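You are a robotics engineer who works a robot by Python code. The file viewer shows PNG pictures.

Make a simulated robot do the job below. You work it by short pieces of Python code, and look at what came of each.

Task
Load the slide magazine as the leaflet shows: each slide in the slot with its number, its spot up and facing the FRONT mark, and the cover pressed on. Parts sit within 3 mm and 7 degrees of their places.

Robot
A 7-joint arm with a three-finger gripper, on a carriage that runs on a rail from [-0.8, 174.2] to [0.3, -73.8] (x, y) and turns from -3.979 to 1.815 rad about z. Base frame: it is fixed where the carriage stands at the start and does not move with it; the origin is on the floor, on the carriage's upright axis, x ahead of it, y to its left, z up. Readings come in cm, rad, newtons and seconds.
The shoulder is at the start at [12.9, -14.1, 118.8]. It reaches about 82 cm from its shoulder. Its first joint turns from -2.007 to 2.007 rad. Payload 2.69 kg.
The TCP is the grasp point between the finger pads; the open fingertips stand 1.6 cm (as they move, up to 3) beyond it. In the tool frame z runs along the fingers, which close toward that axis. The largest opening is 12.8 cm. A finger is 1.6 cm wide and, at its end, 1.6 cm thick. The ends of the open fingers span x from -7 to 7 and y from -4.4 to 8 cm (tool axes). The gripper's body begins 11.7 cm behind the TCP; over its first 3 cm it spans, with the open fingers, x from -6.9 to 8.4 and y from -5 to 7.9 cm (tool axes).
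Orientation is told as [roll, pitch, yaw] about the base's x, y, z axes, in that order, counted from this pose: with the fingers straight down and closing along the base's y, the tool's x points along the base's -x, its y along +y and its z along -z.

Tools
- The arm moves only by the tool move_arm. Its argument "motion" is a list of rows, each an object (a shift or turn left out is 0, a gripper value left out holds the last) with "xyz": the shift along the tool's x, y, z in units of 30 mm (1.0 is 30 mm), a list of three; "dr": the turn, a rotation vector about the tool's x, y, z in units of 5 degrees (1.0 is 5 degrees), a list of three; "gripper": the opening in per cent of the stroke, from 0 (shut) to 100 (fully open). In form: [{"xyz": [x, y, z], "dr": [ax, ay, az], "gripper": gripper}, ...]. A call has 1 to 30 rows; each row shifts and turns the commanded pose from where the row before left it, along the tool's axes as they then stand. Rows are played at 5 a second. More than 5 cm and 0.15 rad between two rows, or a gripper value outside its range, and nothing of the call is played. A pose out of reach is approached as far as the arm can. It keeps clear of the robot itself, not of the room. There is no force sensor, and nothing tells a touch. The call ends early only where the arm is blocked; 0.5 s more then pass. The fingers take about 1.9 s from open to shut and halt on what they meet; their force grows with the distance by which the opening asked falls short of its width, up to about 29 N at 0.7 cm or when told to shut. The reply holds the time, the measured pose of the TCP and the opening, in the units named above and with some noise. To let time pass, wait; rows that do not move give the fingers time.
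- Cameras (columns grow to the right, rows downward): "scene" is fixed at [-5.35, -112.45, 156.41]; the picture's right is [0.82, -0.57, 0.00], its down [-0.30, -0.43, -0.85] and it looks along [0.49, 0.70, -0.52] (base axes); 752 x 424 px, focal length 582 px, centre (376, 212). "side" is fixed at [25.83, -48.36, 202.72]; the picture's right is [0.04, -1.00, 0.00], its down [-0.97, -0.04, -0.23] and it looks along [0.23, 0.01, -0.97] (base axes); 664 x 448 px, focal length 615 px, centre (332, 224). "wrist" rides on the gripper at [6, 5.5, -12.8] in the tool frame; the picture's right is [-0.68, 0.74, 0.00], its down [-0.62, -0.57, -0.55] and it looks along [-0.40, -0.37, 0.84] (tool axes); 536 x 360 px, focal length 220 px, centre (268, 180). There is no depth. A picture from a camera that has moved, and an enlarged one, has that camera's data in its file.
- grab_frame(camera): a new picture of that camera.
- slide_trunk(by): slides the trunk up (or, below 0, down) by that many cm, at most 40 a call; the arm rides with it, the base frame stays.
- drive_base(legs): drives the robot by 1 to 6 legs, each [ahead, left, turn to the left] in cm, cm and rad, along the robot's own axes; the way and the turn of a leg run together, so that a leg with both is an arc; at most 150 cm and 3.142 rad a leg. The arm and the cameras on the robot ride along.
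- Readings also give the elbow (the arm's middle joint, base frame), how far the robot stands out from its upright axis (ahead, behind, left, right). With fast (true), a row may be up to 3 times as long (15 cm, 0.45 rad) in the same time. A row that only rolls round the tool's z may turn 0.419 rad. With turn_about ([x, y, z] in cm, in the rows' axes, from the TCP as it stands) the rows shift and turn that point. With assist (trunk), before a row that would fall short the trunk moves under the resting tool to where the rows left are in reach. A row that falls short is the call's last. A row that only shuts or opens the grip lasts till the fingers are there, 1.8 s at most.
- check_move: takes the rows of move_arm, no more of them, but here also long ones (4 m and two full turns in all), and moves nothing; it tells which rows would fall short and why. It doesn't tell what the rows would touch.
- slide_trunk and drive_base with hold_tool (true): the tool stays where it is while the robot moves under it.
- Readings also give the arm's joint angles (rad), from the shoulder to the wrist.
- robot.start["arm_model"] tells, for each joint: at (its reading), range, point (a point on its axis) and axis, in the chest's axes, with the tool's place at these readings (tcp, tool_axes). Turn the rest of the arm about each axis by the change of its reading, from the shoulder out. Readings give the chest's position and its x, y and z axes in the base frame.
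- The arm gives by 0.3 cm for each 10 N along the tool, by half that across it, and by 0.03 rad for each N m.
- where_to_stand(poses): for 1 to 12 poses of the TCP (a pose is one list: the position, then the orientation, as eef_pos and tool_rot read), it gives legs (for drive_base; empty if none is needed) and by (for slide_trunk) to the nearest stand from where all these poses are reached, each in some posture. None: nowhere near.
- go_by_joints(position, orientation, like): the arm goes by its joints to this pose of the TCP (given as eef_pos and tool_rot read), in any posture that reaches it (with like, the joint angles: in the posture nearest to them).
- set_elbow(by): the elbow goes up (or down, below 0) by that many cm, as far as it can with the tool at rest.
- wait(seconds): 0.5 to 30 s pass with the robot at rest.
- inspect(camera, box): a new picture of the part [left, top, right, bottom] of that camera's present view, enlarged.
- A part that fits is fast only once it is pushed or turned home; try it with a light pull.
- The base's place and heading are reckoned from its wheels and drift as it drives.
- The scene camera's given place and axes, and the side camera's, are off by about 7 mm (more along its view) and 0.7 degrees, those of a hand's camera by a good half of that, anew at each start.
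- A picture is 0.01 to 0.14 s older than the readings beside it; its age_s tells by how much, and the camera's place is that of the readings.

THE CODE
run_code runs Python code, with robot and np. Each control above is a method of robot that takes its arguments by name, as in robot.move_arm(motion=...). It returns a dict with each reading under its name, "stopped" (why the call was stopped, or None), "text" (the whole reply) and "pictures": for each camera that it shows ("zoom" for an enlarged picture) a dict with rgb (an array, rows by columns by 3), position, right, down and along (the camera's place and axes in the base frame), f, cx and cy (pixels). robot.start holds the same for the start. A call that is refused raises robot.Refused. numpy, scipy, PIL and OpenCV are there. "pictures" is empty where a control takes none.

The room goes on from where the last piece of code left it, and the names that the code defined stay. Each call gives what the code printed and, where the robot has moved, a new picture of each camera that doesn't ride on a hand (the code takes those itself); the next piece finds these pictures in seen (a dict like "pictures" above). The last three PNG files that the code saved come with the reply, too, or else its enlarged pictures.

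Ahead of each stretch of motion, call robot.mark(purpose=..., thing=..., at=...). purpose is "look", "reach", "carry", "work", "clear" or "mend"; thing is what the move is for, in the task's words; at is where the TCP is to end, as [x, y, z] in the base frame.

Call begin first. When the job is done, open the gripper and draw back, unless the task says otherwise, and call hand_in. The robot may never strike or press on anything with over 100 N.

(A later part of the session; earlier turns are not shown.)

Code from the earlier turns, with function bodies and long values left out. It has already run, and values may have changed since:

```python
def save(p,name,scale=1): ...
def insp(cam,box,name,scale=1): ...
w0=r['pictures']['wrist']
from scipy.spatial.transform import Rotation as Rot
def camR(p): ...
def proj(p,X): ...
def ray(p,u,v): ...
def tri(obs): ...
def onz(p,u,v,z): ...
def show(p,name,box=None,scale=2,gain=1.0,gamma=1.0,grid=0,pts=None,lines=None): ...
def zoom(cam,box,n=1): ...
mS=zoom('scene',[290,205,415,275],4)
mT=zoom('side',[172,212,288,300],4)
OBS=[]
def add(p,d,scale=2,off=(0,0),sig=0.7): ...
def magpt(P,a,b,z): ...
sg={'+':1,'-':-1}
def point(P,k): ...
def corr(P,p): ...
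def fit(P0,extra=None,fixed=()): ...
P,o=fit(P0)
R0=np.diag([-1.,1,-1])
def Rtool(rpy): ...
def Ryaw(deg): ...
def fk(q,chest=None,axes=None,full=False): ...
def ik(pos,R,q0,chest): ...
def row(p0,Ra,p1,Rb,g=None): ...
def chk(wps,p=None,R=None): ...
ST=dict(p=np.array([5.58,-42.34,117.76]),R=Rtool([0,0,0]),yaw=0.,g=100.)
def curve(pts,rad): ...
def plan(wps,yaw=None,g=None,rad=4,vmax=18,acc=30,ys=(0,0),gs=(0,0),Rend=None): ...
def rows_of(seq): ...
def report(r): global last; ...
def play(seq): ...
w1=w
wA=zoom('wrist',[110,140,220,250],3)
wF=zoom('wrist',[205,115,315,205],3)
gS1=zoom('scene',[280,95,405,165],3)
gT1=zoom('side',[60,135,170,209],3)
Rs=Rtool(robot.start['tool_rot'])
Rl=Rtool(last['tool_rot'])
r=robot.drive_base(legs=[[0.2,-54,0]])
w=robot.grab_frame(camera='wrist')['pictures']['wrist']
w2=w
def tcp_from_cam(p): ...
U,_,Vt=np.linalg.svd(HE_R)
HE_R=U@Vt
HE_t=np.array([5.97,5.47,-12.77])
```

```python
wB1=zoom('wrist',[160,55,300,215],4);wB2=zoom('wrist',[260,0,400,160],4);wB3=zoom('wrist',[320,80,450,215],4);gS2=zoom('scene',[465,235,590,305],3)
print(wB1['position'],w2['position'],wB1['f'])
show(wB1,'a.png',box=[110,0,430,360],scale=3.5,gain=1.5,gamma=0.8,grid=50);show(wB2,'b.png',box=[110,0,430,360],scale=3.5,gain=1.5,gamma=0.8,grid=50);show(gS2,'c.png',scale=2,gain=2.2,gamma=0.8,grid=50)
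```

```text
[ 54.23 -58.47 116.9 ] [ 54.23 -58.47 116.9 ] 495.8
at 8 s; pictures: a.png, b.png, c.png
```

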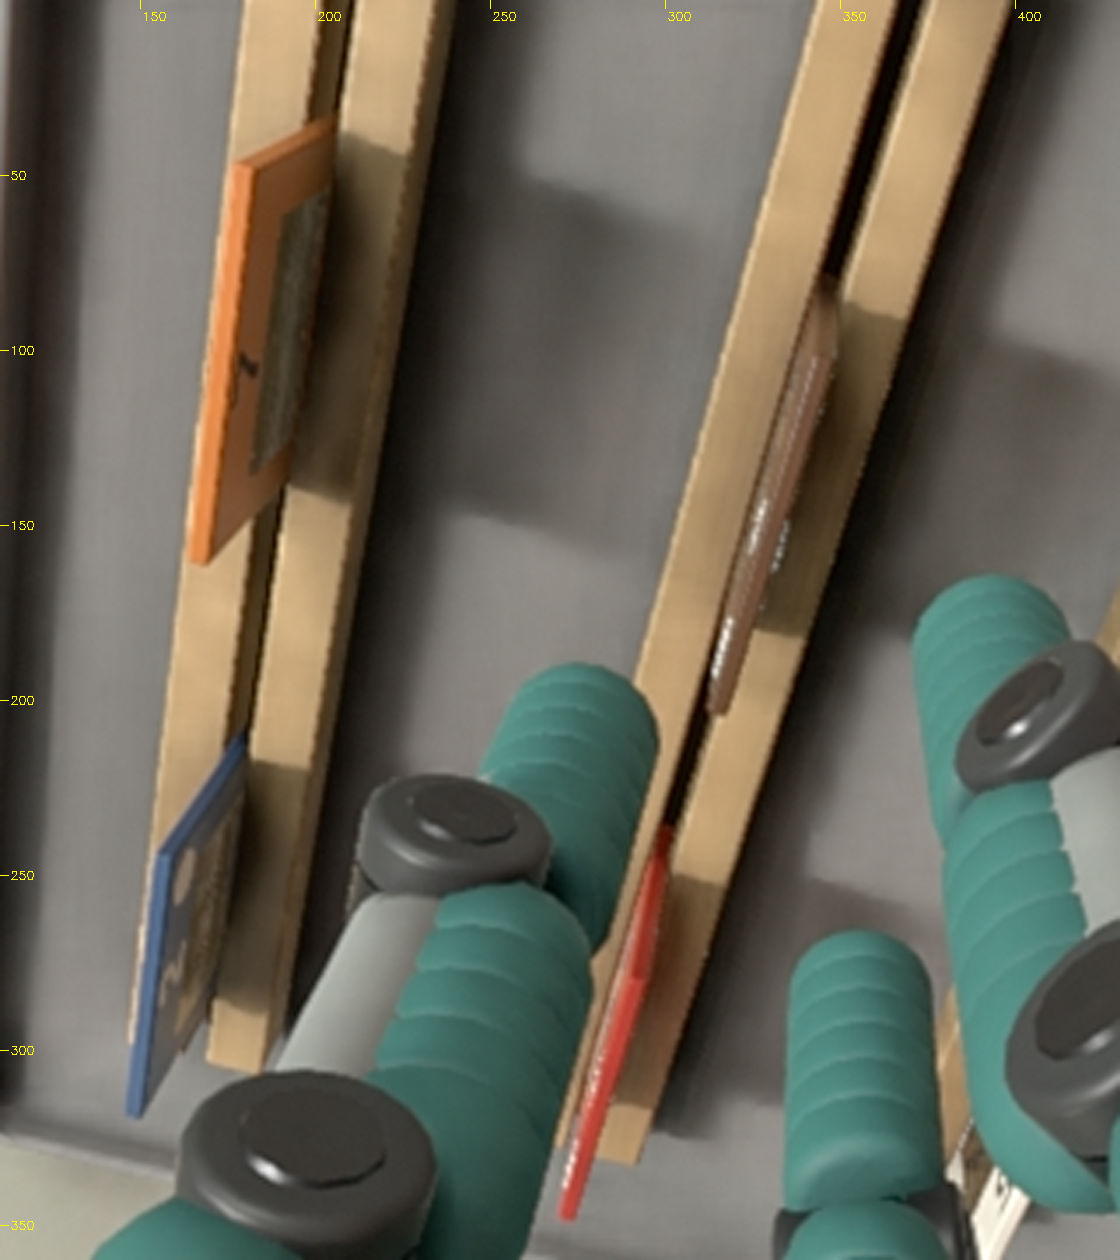

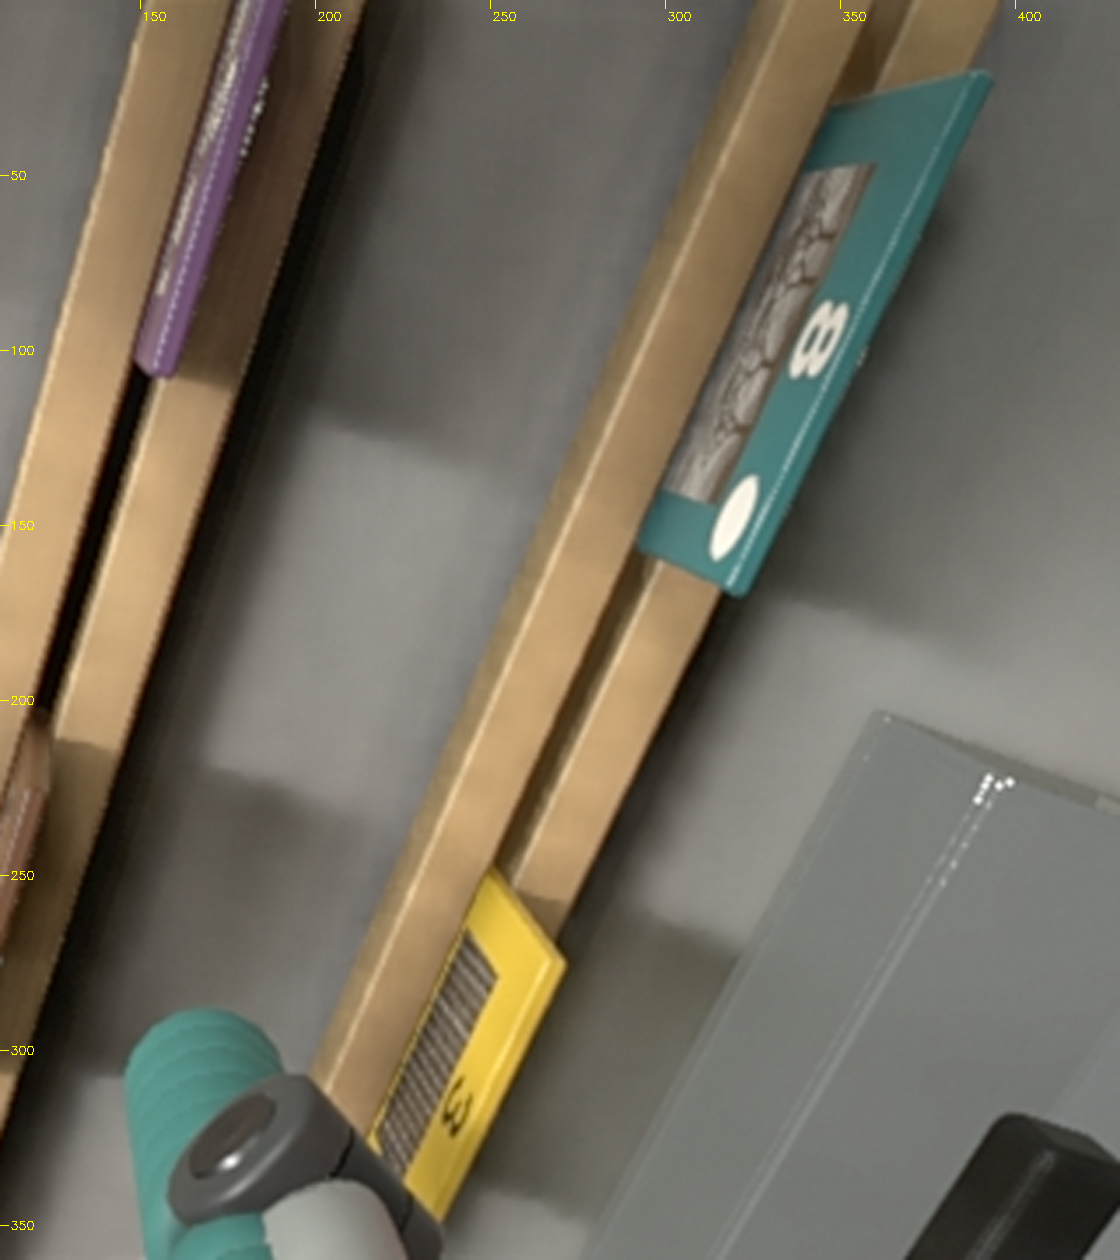

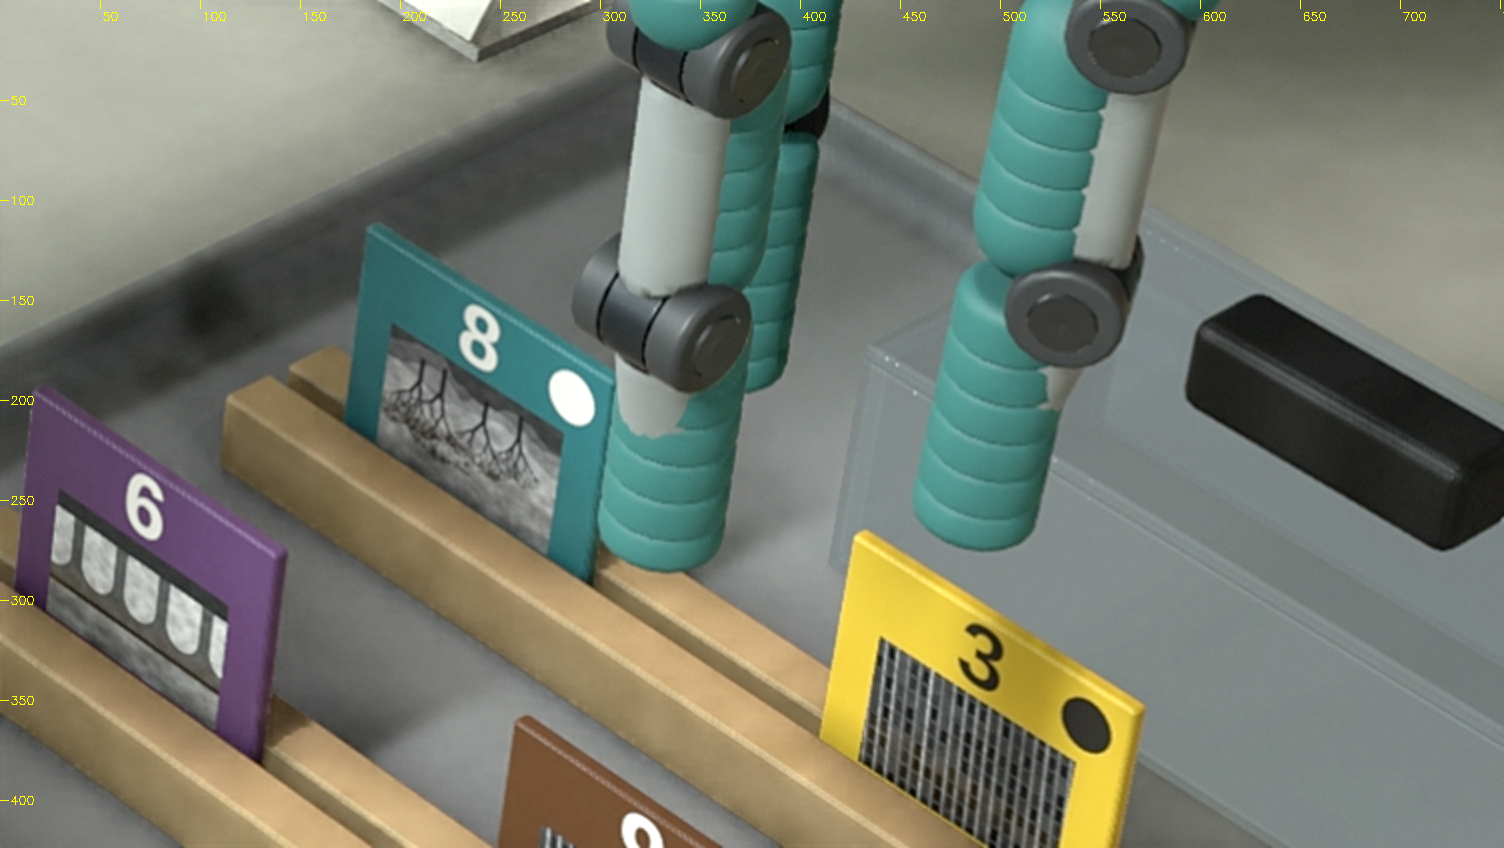

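```python
STOP={}  # name -> (p,R,pre_drive,opening)
def addstop(name,wp,opening,pre=False,pics=()):
    p,R=tcp_from_cam(wp);STOP[name]=(p,R,pre,opening)
    for j in range(6): P.setdefault(f'e{name}{j}',0.)
    for q in pics: q['stop']=name
def stoppose(P,name):
    p,R,pre,op=STOP[name];d=np.array([P[f'e{name}{j}'] for j in range(6)])
    p=p+d[:3];R=Rot.from_rotvec(d[3:]).as_matrix()@R
    if pre:
        Rb=Rot.from_rotvec([0,0,P['ba']]).as_matrix();p=Rb@p+[P['bx'],P['by'],0];R=Rb@R
    return p,R
def corr(P,p):
    c=p['cam'];R=camR(p);d=np.array([P[f'{c}{j}'] for j in range(6)]);pos=np.array(p['position'],float)
    U,_,Vt=np.linalg.svd(R);R=U@Vt
    if c=='wrist' and 'stop' in p:
        tp,tR=stoppose(P,p['stop']);pos=tp+tR@HE_t;R=HE_R@tR.T
    R2=Rot.from_rotvec(d[3:]).as_matrix()@R
    q=dict(p);q['position']=pos+d[:3]@R;q['right'],q['down'],q['along']=R2
    return q
point0=point
def point(P,k):
    if k[0]=='f':
        _,st,az=k.split('_');p,R=stoppose(P,st);op=STOP[st][3];r=op/2+0.8+P['fr'];a=np.radians(float(az))
        return p+R@[r*np.cos(a),r*np.sin(a),P['fz'] if op<8 else P['fzo']]
    return point0(P,k)
P.update(bx=0.,by=0.,ba=0.,fr=0.,fz=2.8,fzo=1.4)
addstop('A',w1,3.22,True,[wA,wF]);addstop('B',w2,3.22,False,[wB1,wB2,wB3])
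add(gS1,{'f_A_330':(304,922),'f_A_90':(432,810),'f_A_210':(589,908)},2.5,(200,0),1)
add(gT1,{'f_A_330':(705,756),'f_A_90':(585,508),'f_A_210':(880,514)},2,(0,0),1)
add(wF,{'f_A_330':(407,337),'f_A_90':(927,222),'f_A_210':(761,657)},2.5,(0,0),1.5)
add(gS2,{'f_B_330':(662,531),'f_B_210':(975,509)},2,(0,0),1)
add(wB1,{'7L':(243,166),'7R':(199,563),'2L':(164,854),'2R':(134,1115),'9R':(717,713),'1L':(637,978),'1R':(568,1218)},3.5,(110,0),0.7)
add(wB2,{'6R':(164,376),'8L':(981,72),'8R':(737,593),'3L':(559,961)},3.5,(110,0),0.7)
def extra(P):
    r=[P['bx']/.3,P['by']/1.,P['ba']/.008,P['fr']/.05,(P['fz']-2.8)/.2,(P['fzo']-1.4)/.2]
    for n in STOP: r+=[P[f'e{n}{j}']/s for j,s in enumerate([.05]*3+[.0012]*3)]
    return r
P,o=fit(P,extra)
def summary():
    print('rms',np.sqrt(np.mean(o.fun**2)));print({k:round(float(v),3) for k,v in P.items() if k[0]!='e'})
    for i,(p,k,u,v,s) in enumerate(OBS):
        e=o.fun[2*i:2*i+2]
        if np.abs(e).max()>2.2: print('  big',p['cam'],k,e*s)
    C=np.linalg.inv(o.jac.T@o.jac);sd=dict(zip(P.keys(),np.sqrt(np.diag(C))));print('sd',{k:round(sd[k],3) for k in ['s9x','s9y','zS','mx','my','zP','ma','sa','fz','SW']})
summary()
show(wA,'a.png',box=[80,0,460,360],scale=3,gain=1.5,gamma=0.8,grid=50,pts=[proj(corr(P,wA),point(P,k))[0] for k in ['mP--','mP-+','mP++','mL--','mL-+','mW--','mW-+']])
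show(wF,'b.png',scale=2.5,gain=1.5,gamma=0.8,grid=50,lines=[(proj(corr(P,wF),point(P,f'f_A_{a}')+0.8*np.array([np.cos(t),np.sin(t),0]))[0],proj(corr(P,wF),point(P,f'f_A_{a}')+0.8*np.array([np.cos(t+.2),np.sin(t+.2),0]))[0]) for a in (90,210,330) for t in np.arange(0,6.3,.2)])
```

```text
rms 0.7907225848079791
{'mx': 46.798, 'my': -29.473, 'ma': -1.229, 'zP': 90.988, 'zL': 92.747, 'zW': 93.809, 'Pa': 7.903, 'Pb': 5.097, 'La': 6.137, 'Lb': 3.199, 'Wa': 5.706, 'Wb': 2.712, 'sa': 0.015, 'zS': 95.513, 'SW': 2.449, 'cx': 70.609, 'cy': -65.433, 'ca': 0.013, 'zCT': 94.705, 'zCB': 90.59, 'Ca': 3.176, 'Cb': 6.118, 's8x': 62.721, 's8y': -56.069, 's3x': 62.876, 's3y': -65.506, 's5x': 62.986, 's5y': -74.976, 's6x': 55.757, 's6y': -56.18, 's9x': 55.89, 's9y': -65.623, 's1x': 56.031, 's1y': -75.068, 's4x': 48.785, 's4y': -56.268, 's7x': 48.916, 's7y': -65.726, 's2x': 49.054, 's2y': -75.169, 'scene0': -0.37, 'scene1': -0.117, 'scene2': -0.07, 'scene3': -0.01, 'scene4': -0.004, 'scene5': -0.005, 'side0': 0.463, 'side1': 0.02, 'side2': 0.523, 'side3': -0.008, 'side4': -0.003, 'side5': 0.001, 'wrist0': 0.416, 'wrist1': 0.107, 'wrist2': -0.438, 'wrist3': -0.001, 'wrist4': -0.001, 'wrist5': 0.002, 'bx': 0.096, 'by': 0.027, 'ba': -0.002, 'fr': 0.014, 'fz': 2.873, 'fzo': 1.4}
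  big scene mP+- [ 2.644 -3.145]
  big scene mW+- [0.024 4.468]
sd {'s9x': np.float64(0.058), 's9y': np.float64(0.056), 'zS': np.float64(0.208), 'mx': np.float64(0.134), 'my': np.float64(0.241), 'zP': np.float64(0.223), 'ma': np.float64(0.003), 'sa': np.float64(0.003), 'fz': np.float64(0.192), 'SW': np.float64(0.016)}
at 8 s; pictures: a.png, b.png
```

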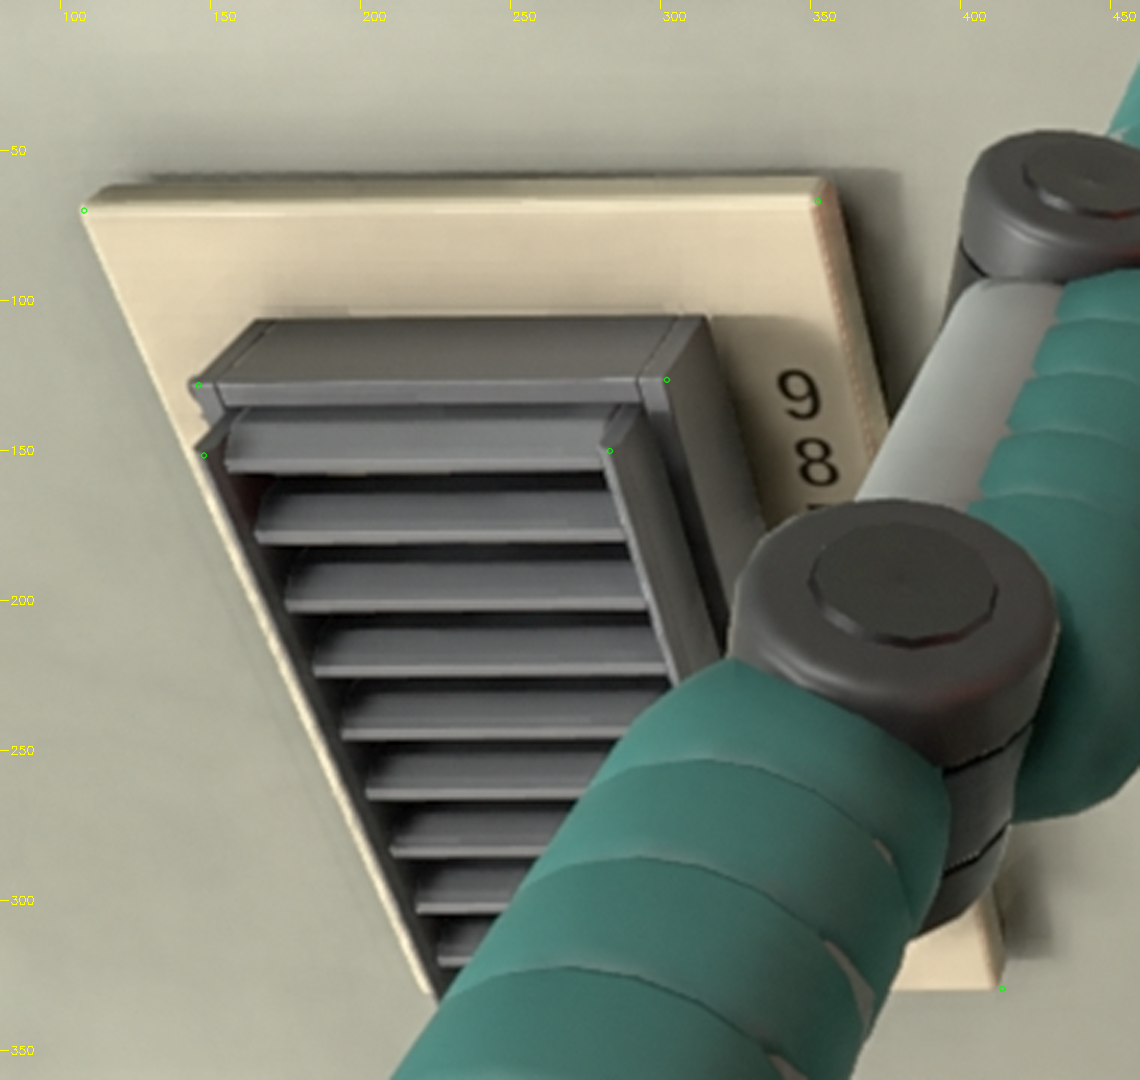

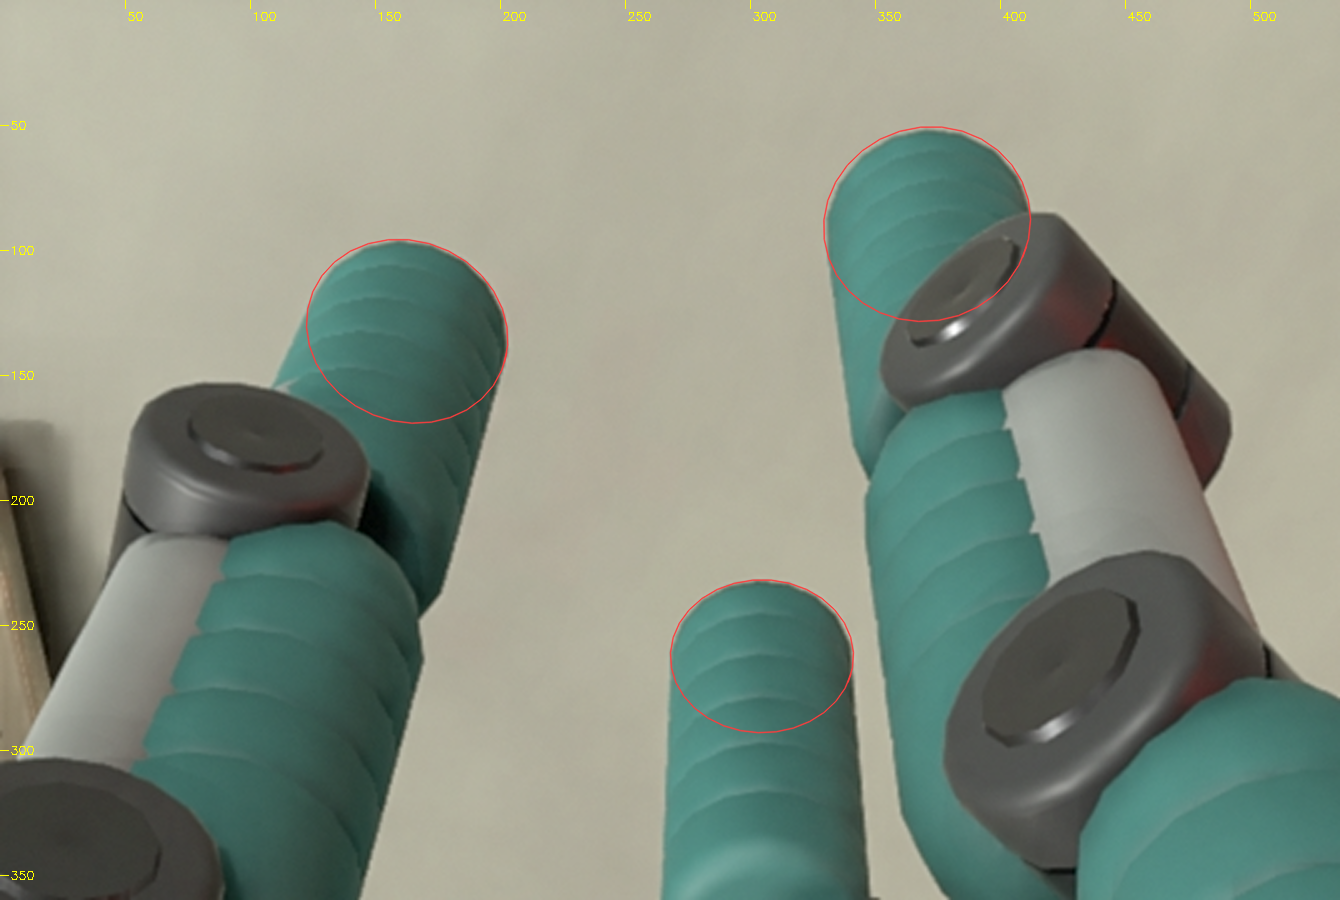

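```python
point1=point
def point(P,k):
    if k[0]=='d':
        return magpt(P,P['da']+(int(k[1])-4.5)*P['pitch'],sg[k[2]]*P['Db'],P['zD'])
    return point1(P,k)
P.update(pitch=1.18,Db=2.6,zD=93.5,da=0.)
add(mS,{f'd{j}+':q for j,q in enumerate([(571,161),(623,181),(678,202),(734,224),(791,245),(848,267),(906,289),(964,311),(1023,333),(1082,355)])},sig=1.2)
add(mT,{f'd{j}+':q for j,q in enumerate([(318,371),(381,351),(446,332),(510,313),(575,293),(640,273),(705,254),(771,235),(836,215),(901,196)])},sig=1.2)
add(wA,{'mP--':(80,209),'mP-+':(818,201),'mL--':(190,384),'mL-+':(664,378),'mW--':(198,449),'mW-+':(606,447)},3,(80,0),1.2)
OBS[:]=[x for x in OBS if not (x[0] is mS and x[1] in('mP+-','mW+-'))]
P,o=fit(P,extra);summary()
def maglines(P,p,nums=None):
    q=corr(P,p);L=[]
    def seg(A,B,c): L.append((*proj(q,[A,B]),c))
    for j in range(10):
        a=P['da']+(j-4.5)*P['pitch'];seg(magpt(P,a,-P['Db'],P['zD']),magpt(P,a,P['Db'],P['zD']),(255,60,60))
    for s in '+-': seg(point(P,'mW-'+s),point(P,'mW+'+s),(0,255,0));seg(point(P,'mL-'+s),point(P,'mL+'+s),(0,160,255));seg(point(P,'mL'+s+'-'),point(P,'mL'+s+'+'),(0,160,255))
    return L
show(mS,'a.png',box=[140,50,600,350],scale=3,gain=2.4,gamma=0.8,lines=maglines(P,mS));show(mT,'b.png',box=[110,60,540,370],scale=3,gain=2.2,gamma=0.8,lines=maglines(P,mT))
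```

```text
rms 0.7805843995697703
{'mx': 46.805, 'my': -29.449, 'ma': -1.229, 'zP': 90.998, 'zL': 92.746, 'zW': 93.779, 'Pa': 7.908, 'Pb': 5.094, 'La': 6.141, 'Lb': 3.202, 'Wa': 5.715, 'Wb': 2.723, 'sa': 0.015, 'zS': 95.517, 'SW': 2.45, 'cx': 70.625, 'cy': -65.424, 'ca': 0.014, 'zCT': 94.709, 'zCB': 90.594, 'Ca': 3.178, 'Cb': 6.12, 's8x': 62.731, 's8y': -56.061, 's3x': 62.886, 's3y': -65.501, 's5x': 62.996, 's5y': -74.972, 's6x': 55.763, 's6y': -56.176, 's9x': 55.896, 's9y': -65.62, 's1x': 56.037, 's1y': -75.067, 's4x': 48.788, 's4y': -56.267, 's7x': 48.918, 's7y': -65.726, 's2x': 49.057, 's2y': -75.171, 'scene0': -0.39, 'scene1': -0.072, 'scene2': -0.067, 'scene3': -0.011, 'scene4': -0.004, 'scene5': -0.004, 'side0': 0.475, 'side1': 0.01, 'side2': 0.435, 'side3': -0.008, 'side4': -0.003, 'side5': 0.001, 'wrist0': 0.402, 'wrist1': 0.115, 'wrist2': -0.445, 'wrist3': -0.001, 'wrist4': -0.002, 'wrist5': 0.002, 'bx': 0.063, 'by': -0.119, 'ba': 0.002, 'fr': 0.015, 'fz': 2.872, 'fzo': 1.4, 'pitch': 1.189, 'Db': 2.363, 'zD': 93.742, 'da': 0.174}
sd {'s9x': np.float64(0.056), 's9y': np.float64(0.056), 'zS': np.float64(0.208), 'mx': np.float64(0.132), 'my': np.float64(0.237), 'zP': np.float64(0.222), 'ma': np.float64(0.003), 'sa': np.float64(0.003), 'fz': np.float64(0.191), 'SW': np.float64(0.016)}
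at 8 s; pictures: a.png, b.png
```

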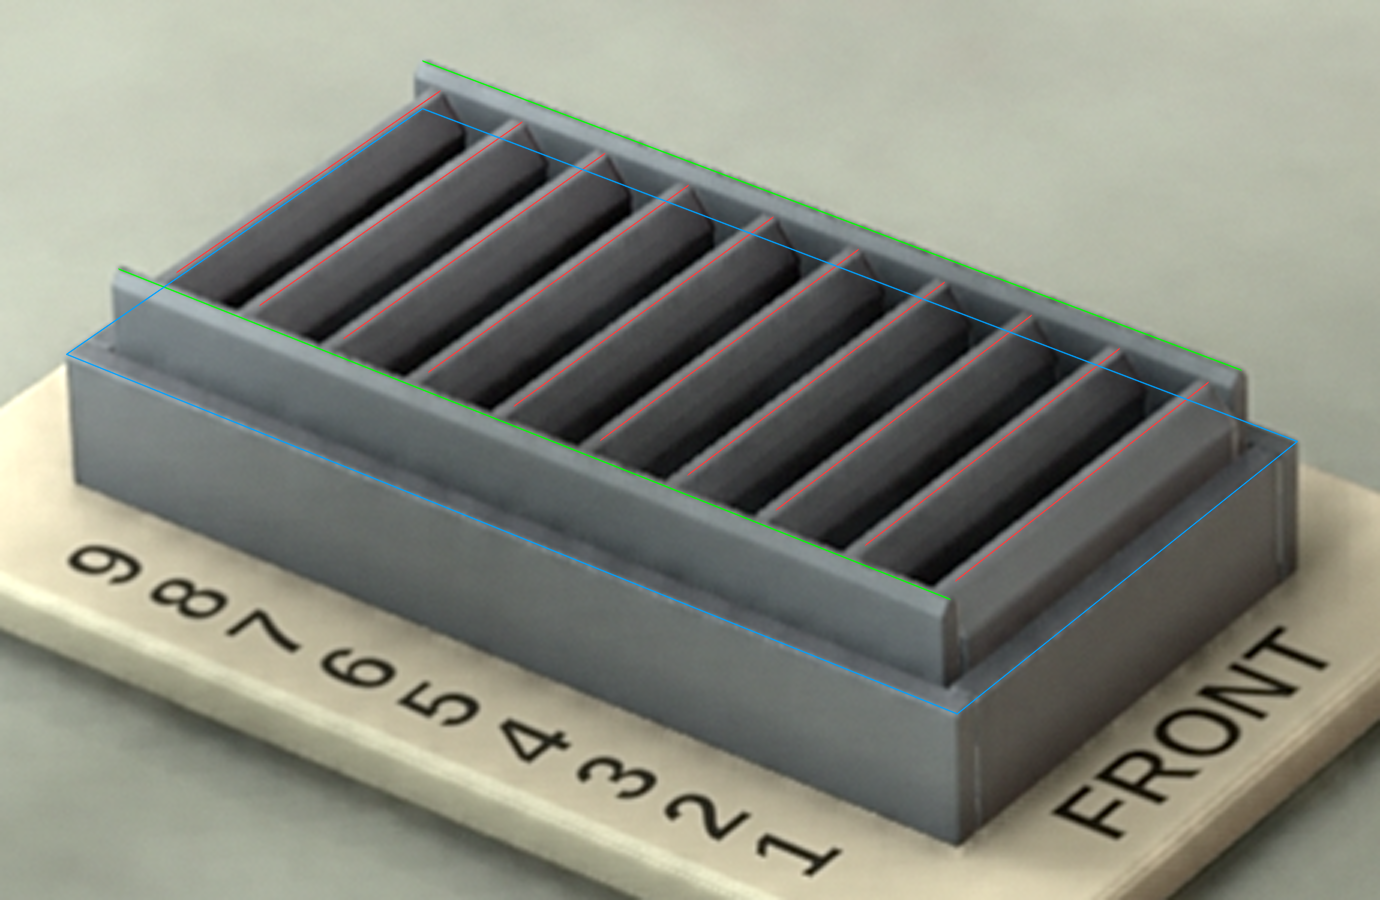

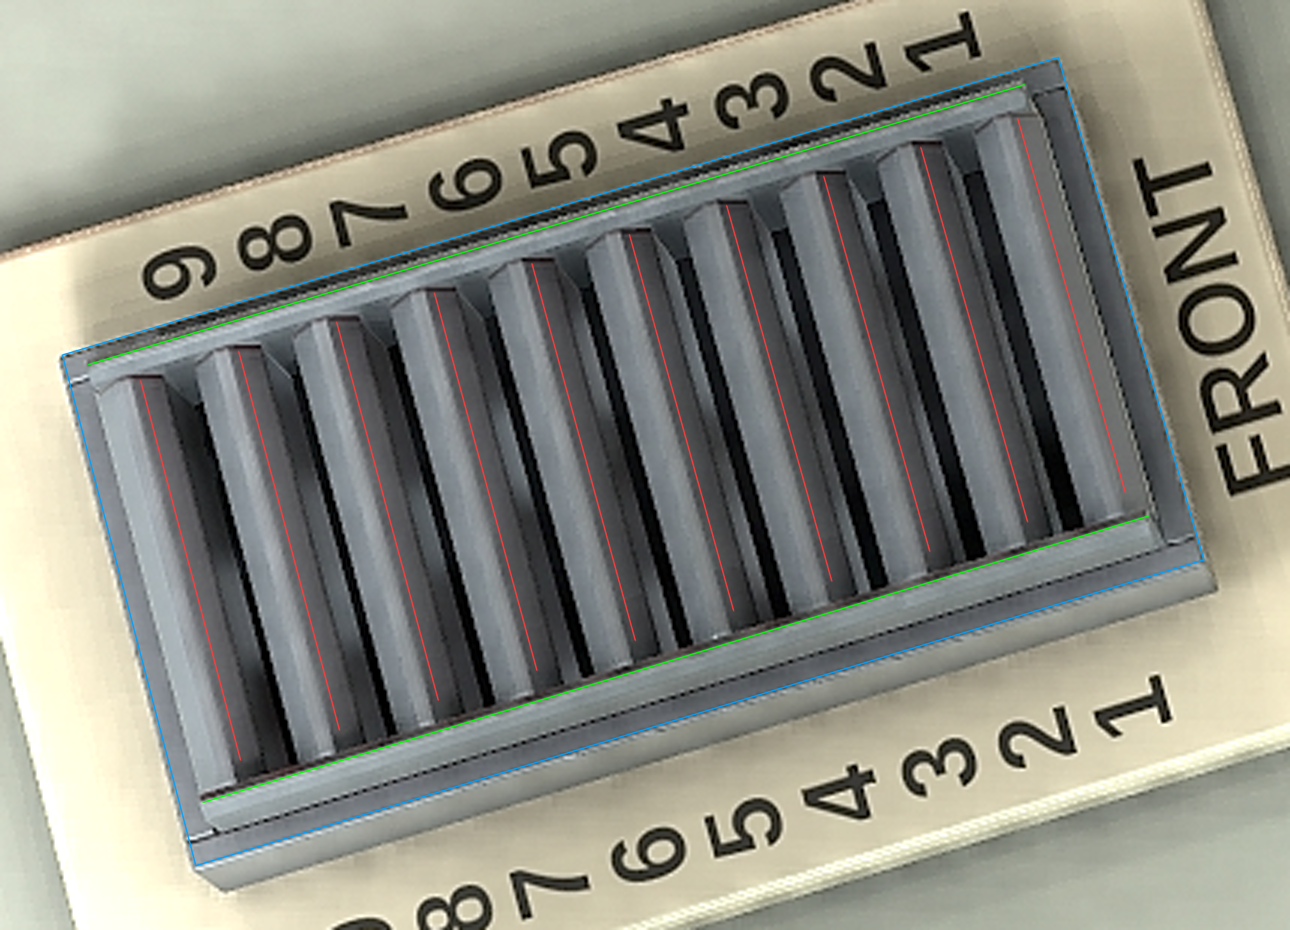

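```python
OBS[:]=[(p,k,u-3.5,v+0.5,s) if (p is mT and k[0]=='d') else (p,k,u,v,s) for p,k,u,v,s in OBS]
extra0=extra
def extra(P): return extra0(P)+[P['da']/0.01]
P,o=fit(P,extra);print({k:round(float(P[k]),3) for k in ['pitch','Db','zD','da','s9x','s9y','zS','sa','mx','my','ma']})
ST.update(p=np.array([56.82,-65.94,104.0]),yaw=-29.26,R=Ryaw(-29.26))
OFF=0.35
def pickpose(i,z=None):
    n=np.array([np.cos(P['sa']),np.sin(P['sa']),0])
    return np.array([P[f's{i}x'],P[f's{i}y'],P['zS']+1.45 if z is None else z])+OFF*n,-30+np.degrees(P['sa'])
def wpose():
    w=robot.grab_frame(camera='wrist')['pictures']['wrist'];w['cam']='wrist';p,R=tcp_from_cam(w)
    print('  rest',p,'err',p-ST['p'],'rerr',Rot.from_matrix(R@ST['R'].T).as_rotvec());return w
tp,ty=pickpose(9);print(tp,ty)
robot.mark(purpose='reach',thing='slide 9',at=tp.tolist())
r=play(plan([tp+[0,0,4],tp],yaw=ty,rad=2,vmax=8,acc=15))
w3=wpose()
wC=zoom('wrist',[205,105,315,215],4);gS3=zoom('scene',[460,255,585,325],3);wpose()
addstop('C',w3,3.22,False,[wC])
def slidelines(P,p,i):
    q=corr(P,p);A,B=point(P,f'{i}L'),point(P,f'{i}R');return [(*proj(q,[A,B]),(0,255,0))]
def fingerlines(P,p,st,azs=(90,210,330)):
    q=corr(P,p);L=[]
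    for a in azs:
        c=point(P,f'f_{st}_{a}');t=np.linspace(0,2*np.pi,30);u=proj(q,c+0.8*np.stack([np.cos(t),np.sin(t),0*t],1))
        L+=[(u[k],u[k+1]) for k in range(29)]
    return L
show(wC,'a.png',box=[80,0,460,360],scale=3,gain=1.5,gamma=0.8,grid=50,lines=slidelines(P,wC,9)+fingerlines(P,wC,'C'))
show(gS3,'b.png',scale=2,gain=2,gamma=0.8,grid=50,lines=slidelines(P,gS3,9)+fingerlines(P,gS3,'C'))
```

```text
{'pitch': 1.192, 'Db': 2.452, 'zD': 93.645, 'da': 0.03, 's9x': 55.896, 's9y': -65.623, 'zS': 95.516, 'sa': 0.015, 'mx': 46.797, 'my': -29.475, 'ma': -1.229}
[ 56.246 -65.617  96.966] -29.149880952942908
t=9.5 pos=[56.17, -65.78, 97.05] rot=[0.0, 0.003, -0.51] open=3.27 err=[-0.076 -0.163  0.084] rerr=[ 0.001  0.003 -0.001] stop=None
  q=[-0.138, 0.504, 0.646, 1.85, -0.194, 0.754, -0.059] chest=[0.41, -54.46, 120.71]
  rest [ 56.291 -65.87   97.165] err [ 0.045 -0.253  0.199] rerr [0.001 0.003 0.002]
  rest [ 56.291 -65.87   97.165] err [ 0.045 -0.253  0.199] rerr [0.001 0.003 0.002]
at 9 s; pictures: scene, side, a.png, b.png
```

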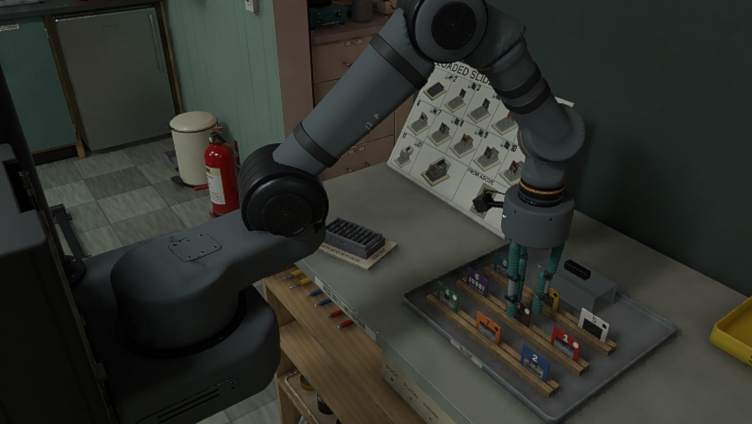

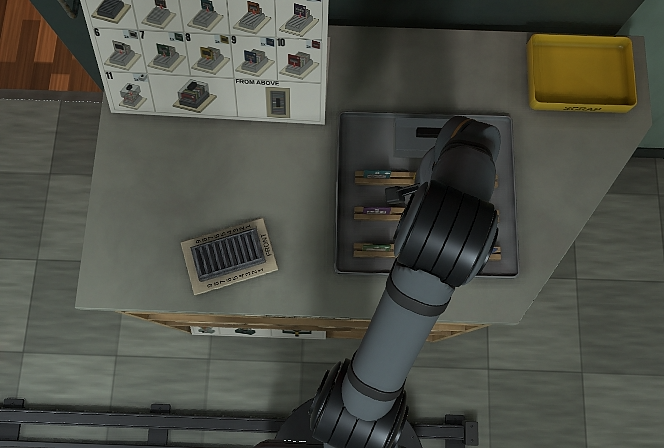

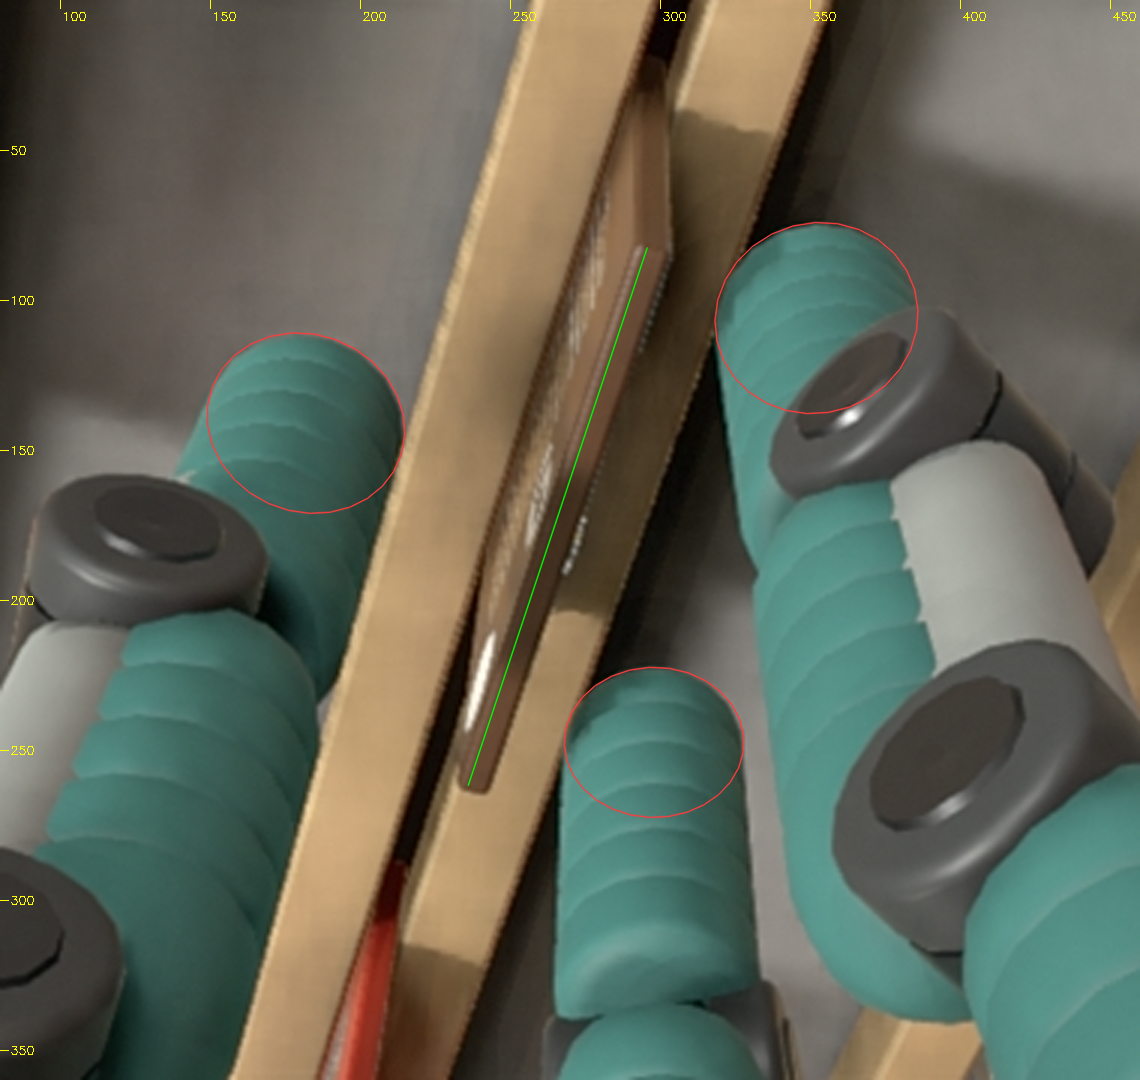

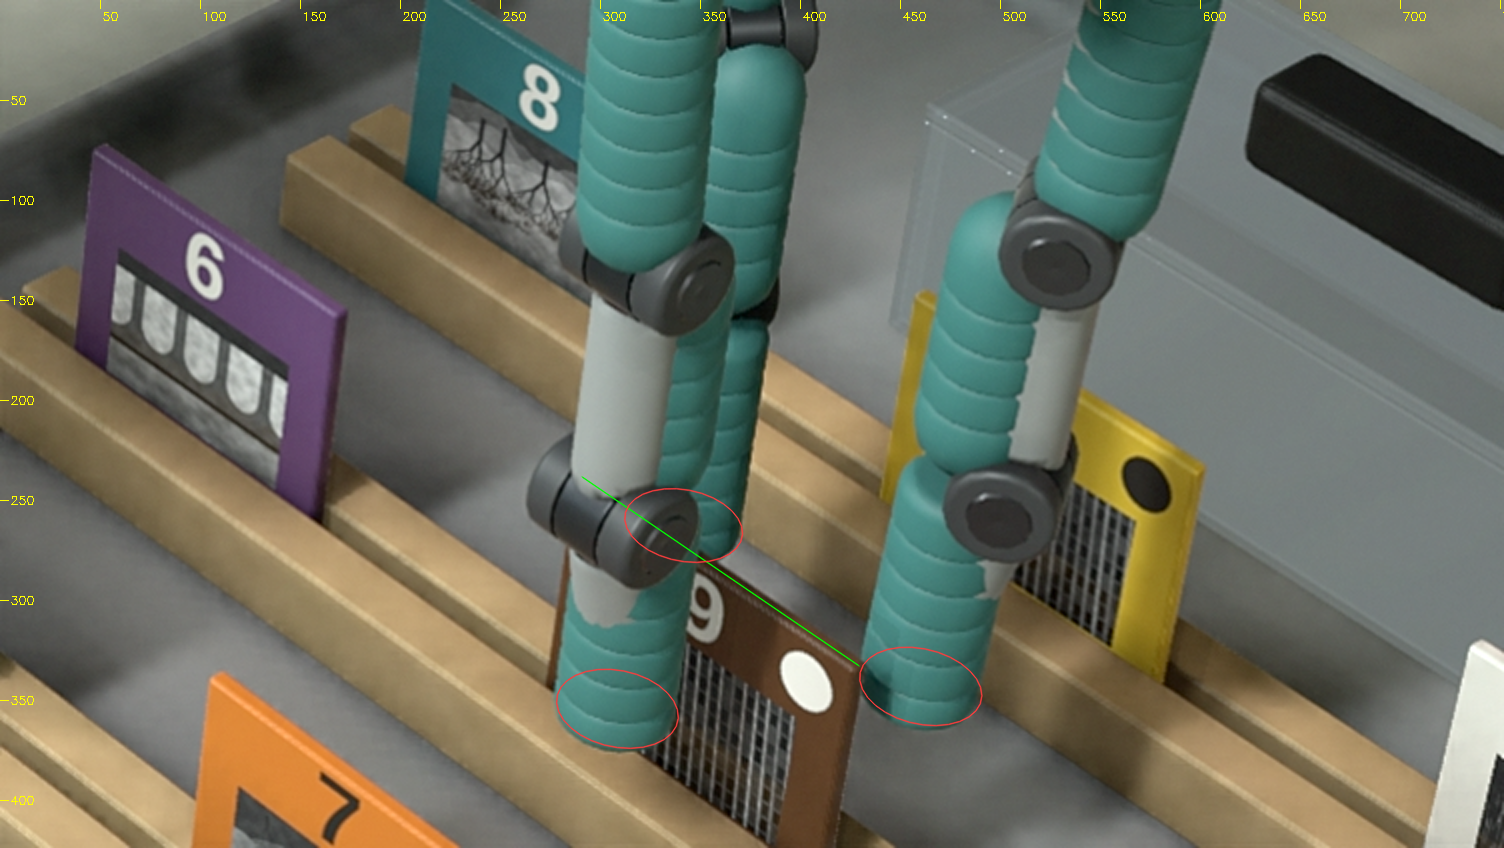

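```python
ST['p']=ST['p']+[-0.02,-0.19,0.13]
tp,ty=pickpose(9,97.0)
def hold(g): return (ST['p'].copy(),ST['R'].copy(),ST['yaw'],g)
r=play([(tp,Ryaw(ty),ty,18),(tp,Ryaw(ty),ty,12),(tp,Ryaw(ty),ty,0),(tp,Ryaw(ty),ty,0)])
w4=wpose()
wD=zoom('wrist',[205,105,315,215],4);gS4=zoom('scene',[460,255,585,325],3)
addstop('D',w4,r['opening'],False,[wD])
show(wD,'a.png',box=[80,0,460,360],scale=3,gain=1.5,gamma=0.8,grid=50,lines=slidelines(P,wD,9)+fingerlines(P,wD,'D'))
show(gS4,'b.png',scale=2,gain=2,gamma=0.8,grid=50,lines=slidelines(P,gS4,9)+fingerlines(P,gS4,'D'))
```

```text
t=10.9 pos=[56.05, -65.47, 97.12] rot=[0.0, 0.001, -0.51] open=0.78 err=[-0.196  0.147  0.12 ] rerr=[ 0.     0.001 -0.001] stop=None
  q=[-0.145, 0.506, 0.646, 1.857, -0.192, 0.745, -0.052] chest=[0.4, -54.46, 120.71]
  rest [ 56.278 -65.722  97.104] err [ 0.033 -0.104  0.104] rerr [ 0.     0.001 -0.   ]
at 11 s; pictures: scene, side, a.png, b.png
```

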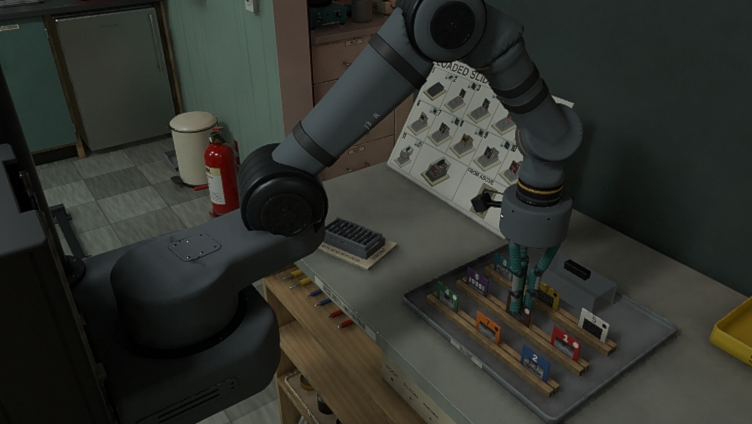

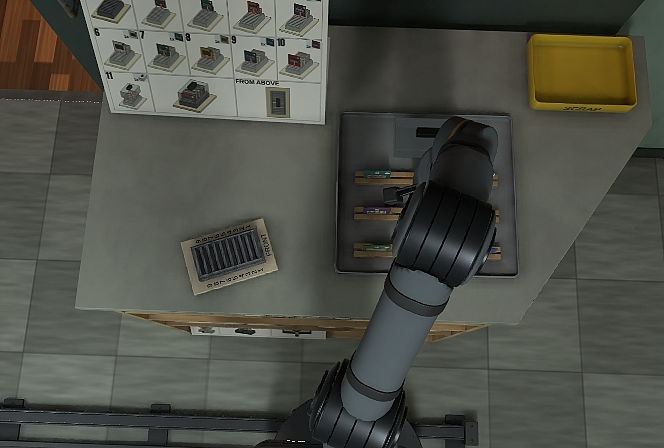

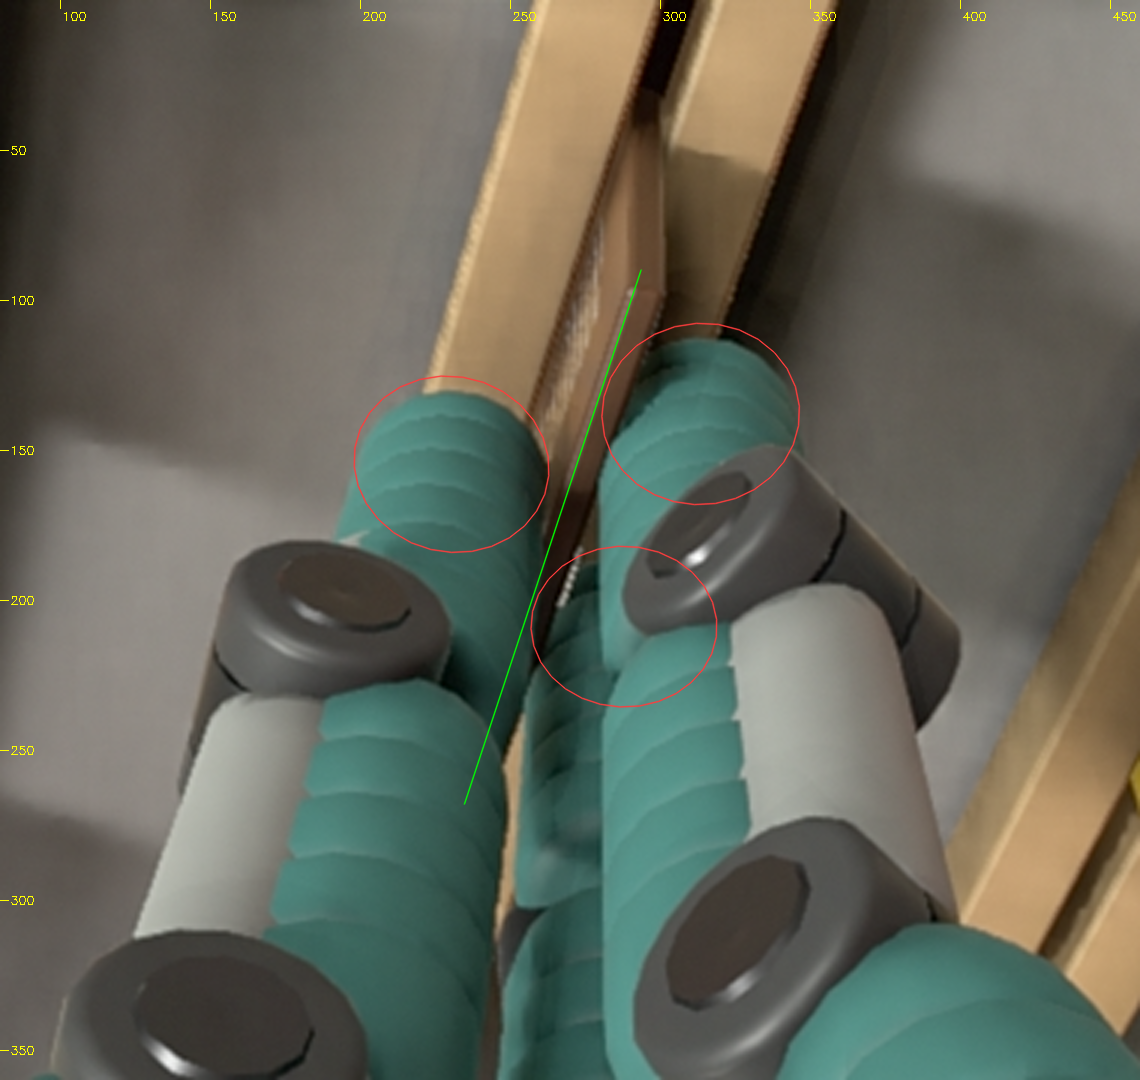

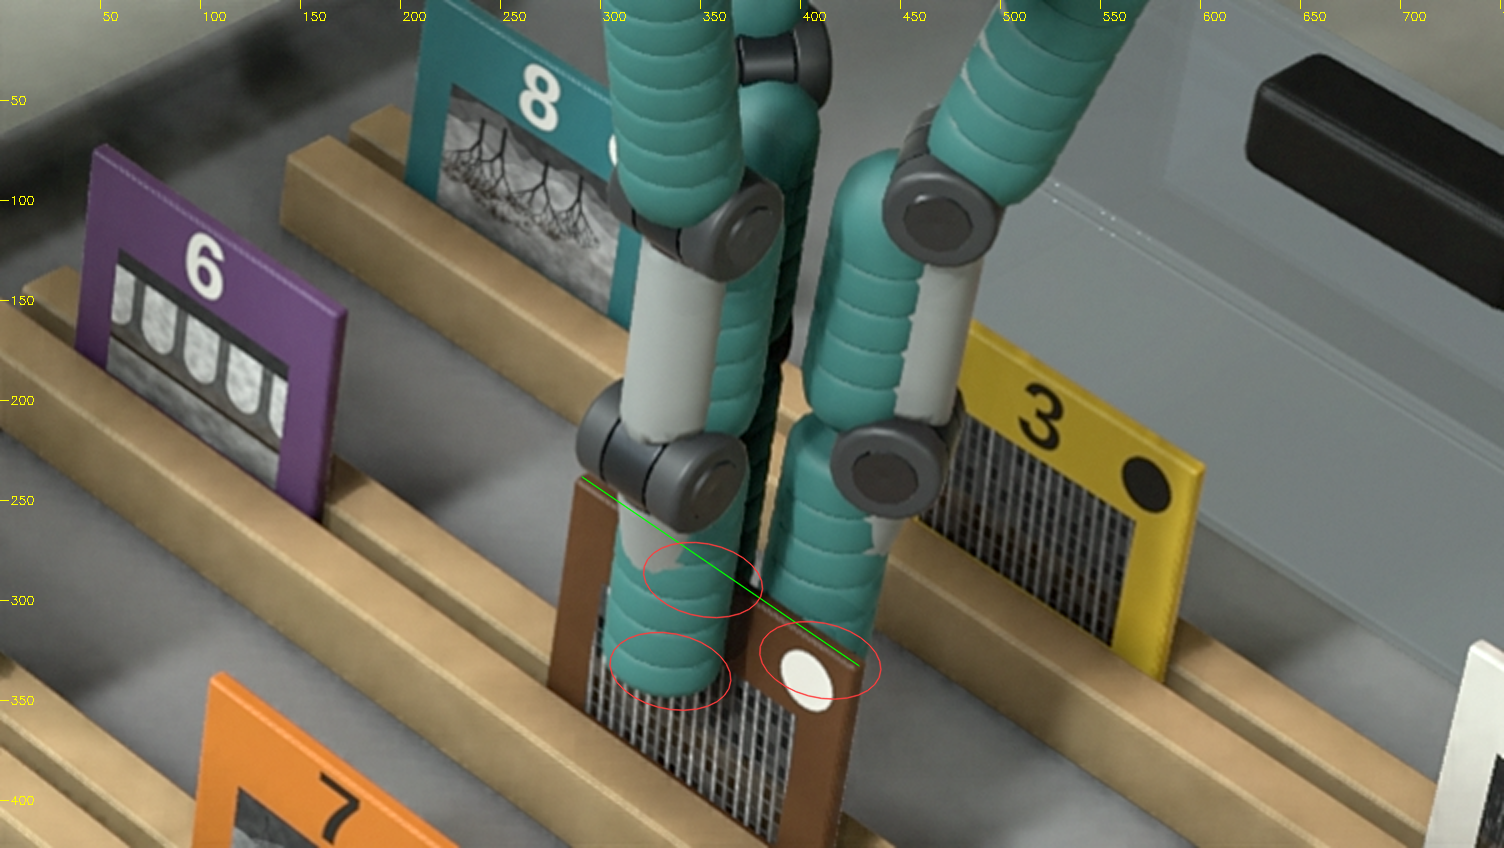

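```python
REV={6,2}
def slotpose(i,z,da=0,db=0):
    a=(5-i)*P['pitch']+(OFF if i in REV else -OFF)+da
    return magpt(P,a,db,z),np.degrees(P['ma'])+(-30 if i in REV else 150)
ZT=104.0;ZH=101.1
def carry(i,da=0,db=0,dyaw=0,corr3=(0,0,0)):
    tp,ty=slotpose(i,ZH,da,db);tp=tp+corr3;p=ST['p']
    robot.mark(purpose='carry',thing=f'slide {i}',at=(tp*[1,1,0]+[0,0,98.6]).tolist())
    seq=plan([[p[0],p[1],ZT],[tp[0],tp[1],ZT],tp],yaw=ty+dyaw,rad=[(4,4),(4,2)],vmax=20,acc=26,ys=(4,7))
    print(len(seq),'rows');return play(seq)
r=carry(9)
w5=wpose()
wE=zoom('wrist',[205,85,315,195],4);wE2=zoom('wrist',[120,20,360,240],4);gS5=zoom('scene',[285,185,410,255],4);gT5=zoom('side',[172,205,288,300],4)
addstop('E',w5,0.85,False,[wE,wE2])
show(wE2,'a.png',box=[60,0,480,360],scale=3,gain=1.5,gamma=0.8,grid=50,lines=maglines(P,wE2))
show(gS5,'b.png',scale=2,gain=2,gamma=0.8,grid=50)
show(gT5,'c.png',scale=2,gain=2,gamma=0.8,grid=50)
```

```text
23 rows
t=15.8 pos=[44.77, -24.58, 101.04] rot=[0.008, -0.005, 1.392] open=0.78 err=[-0.313  0.073 -0.06 ] rerr=[0.006 0.007 0.003] stop=None
  q=[-0.595, -0.098, 0.459, 2.004, -0.194, 0.791, -0.922] chest=[0.4, -54.44, 120.71]
  rest [ 44.971 -24.483 101.267] err [-0.113  0.17   0.167] rerr [0.006 0.004 0.003]
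at 16 s; pictures: scene, side, a.png, b.png, c.png
```

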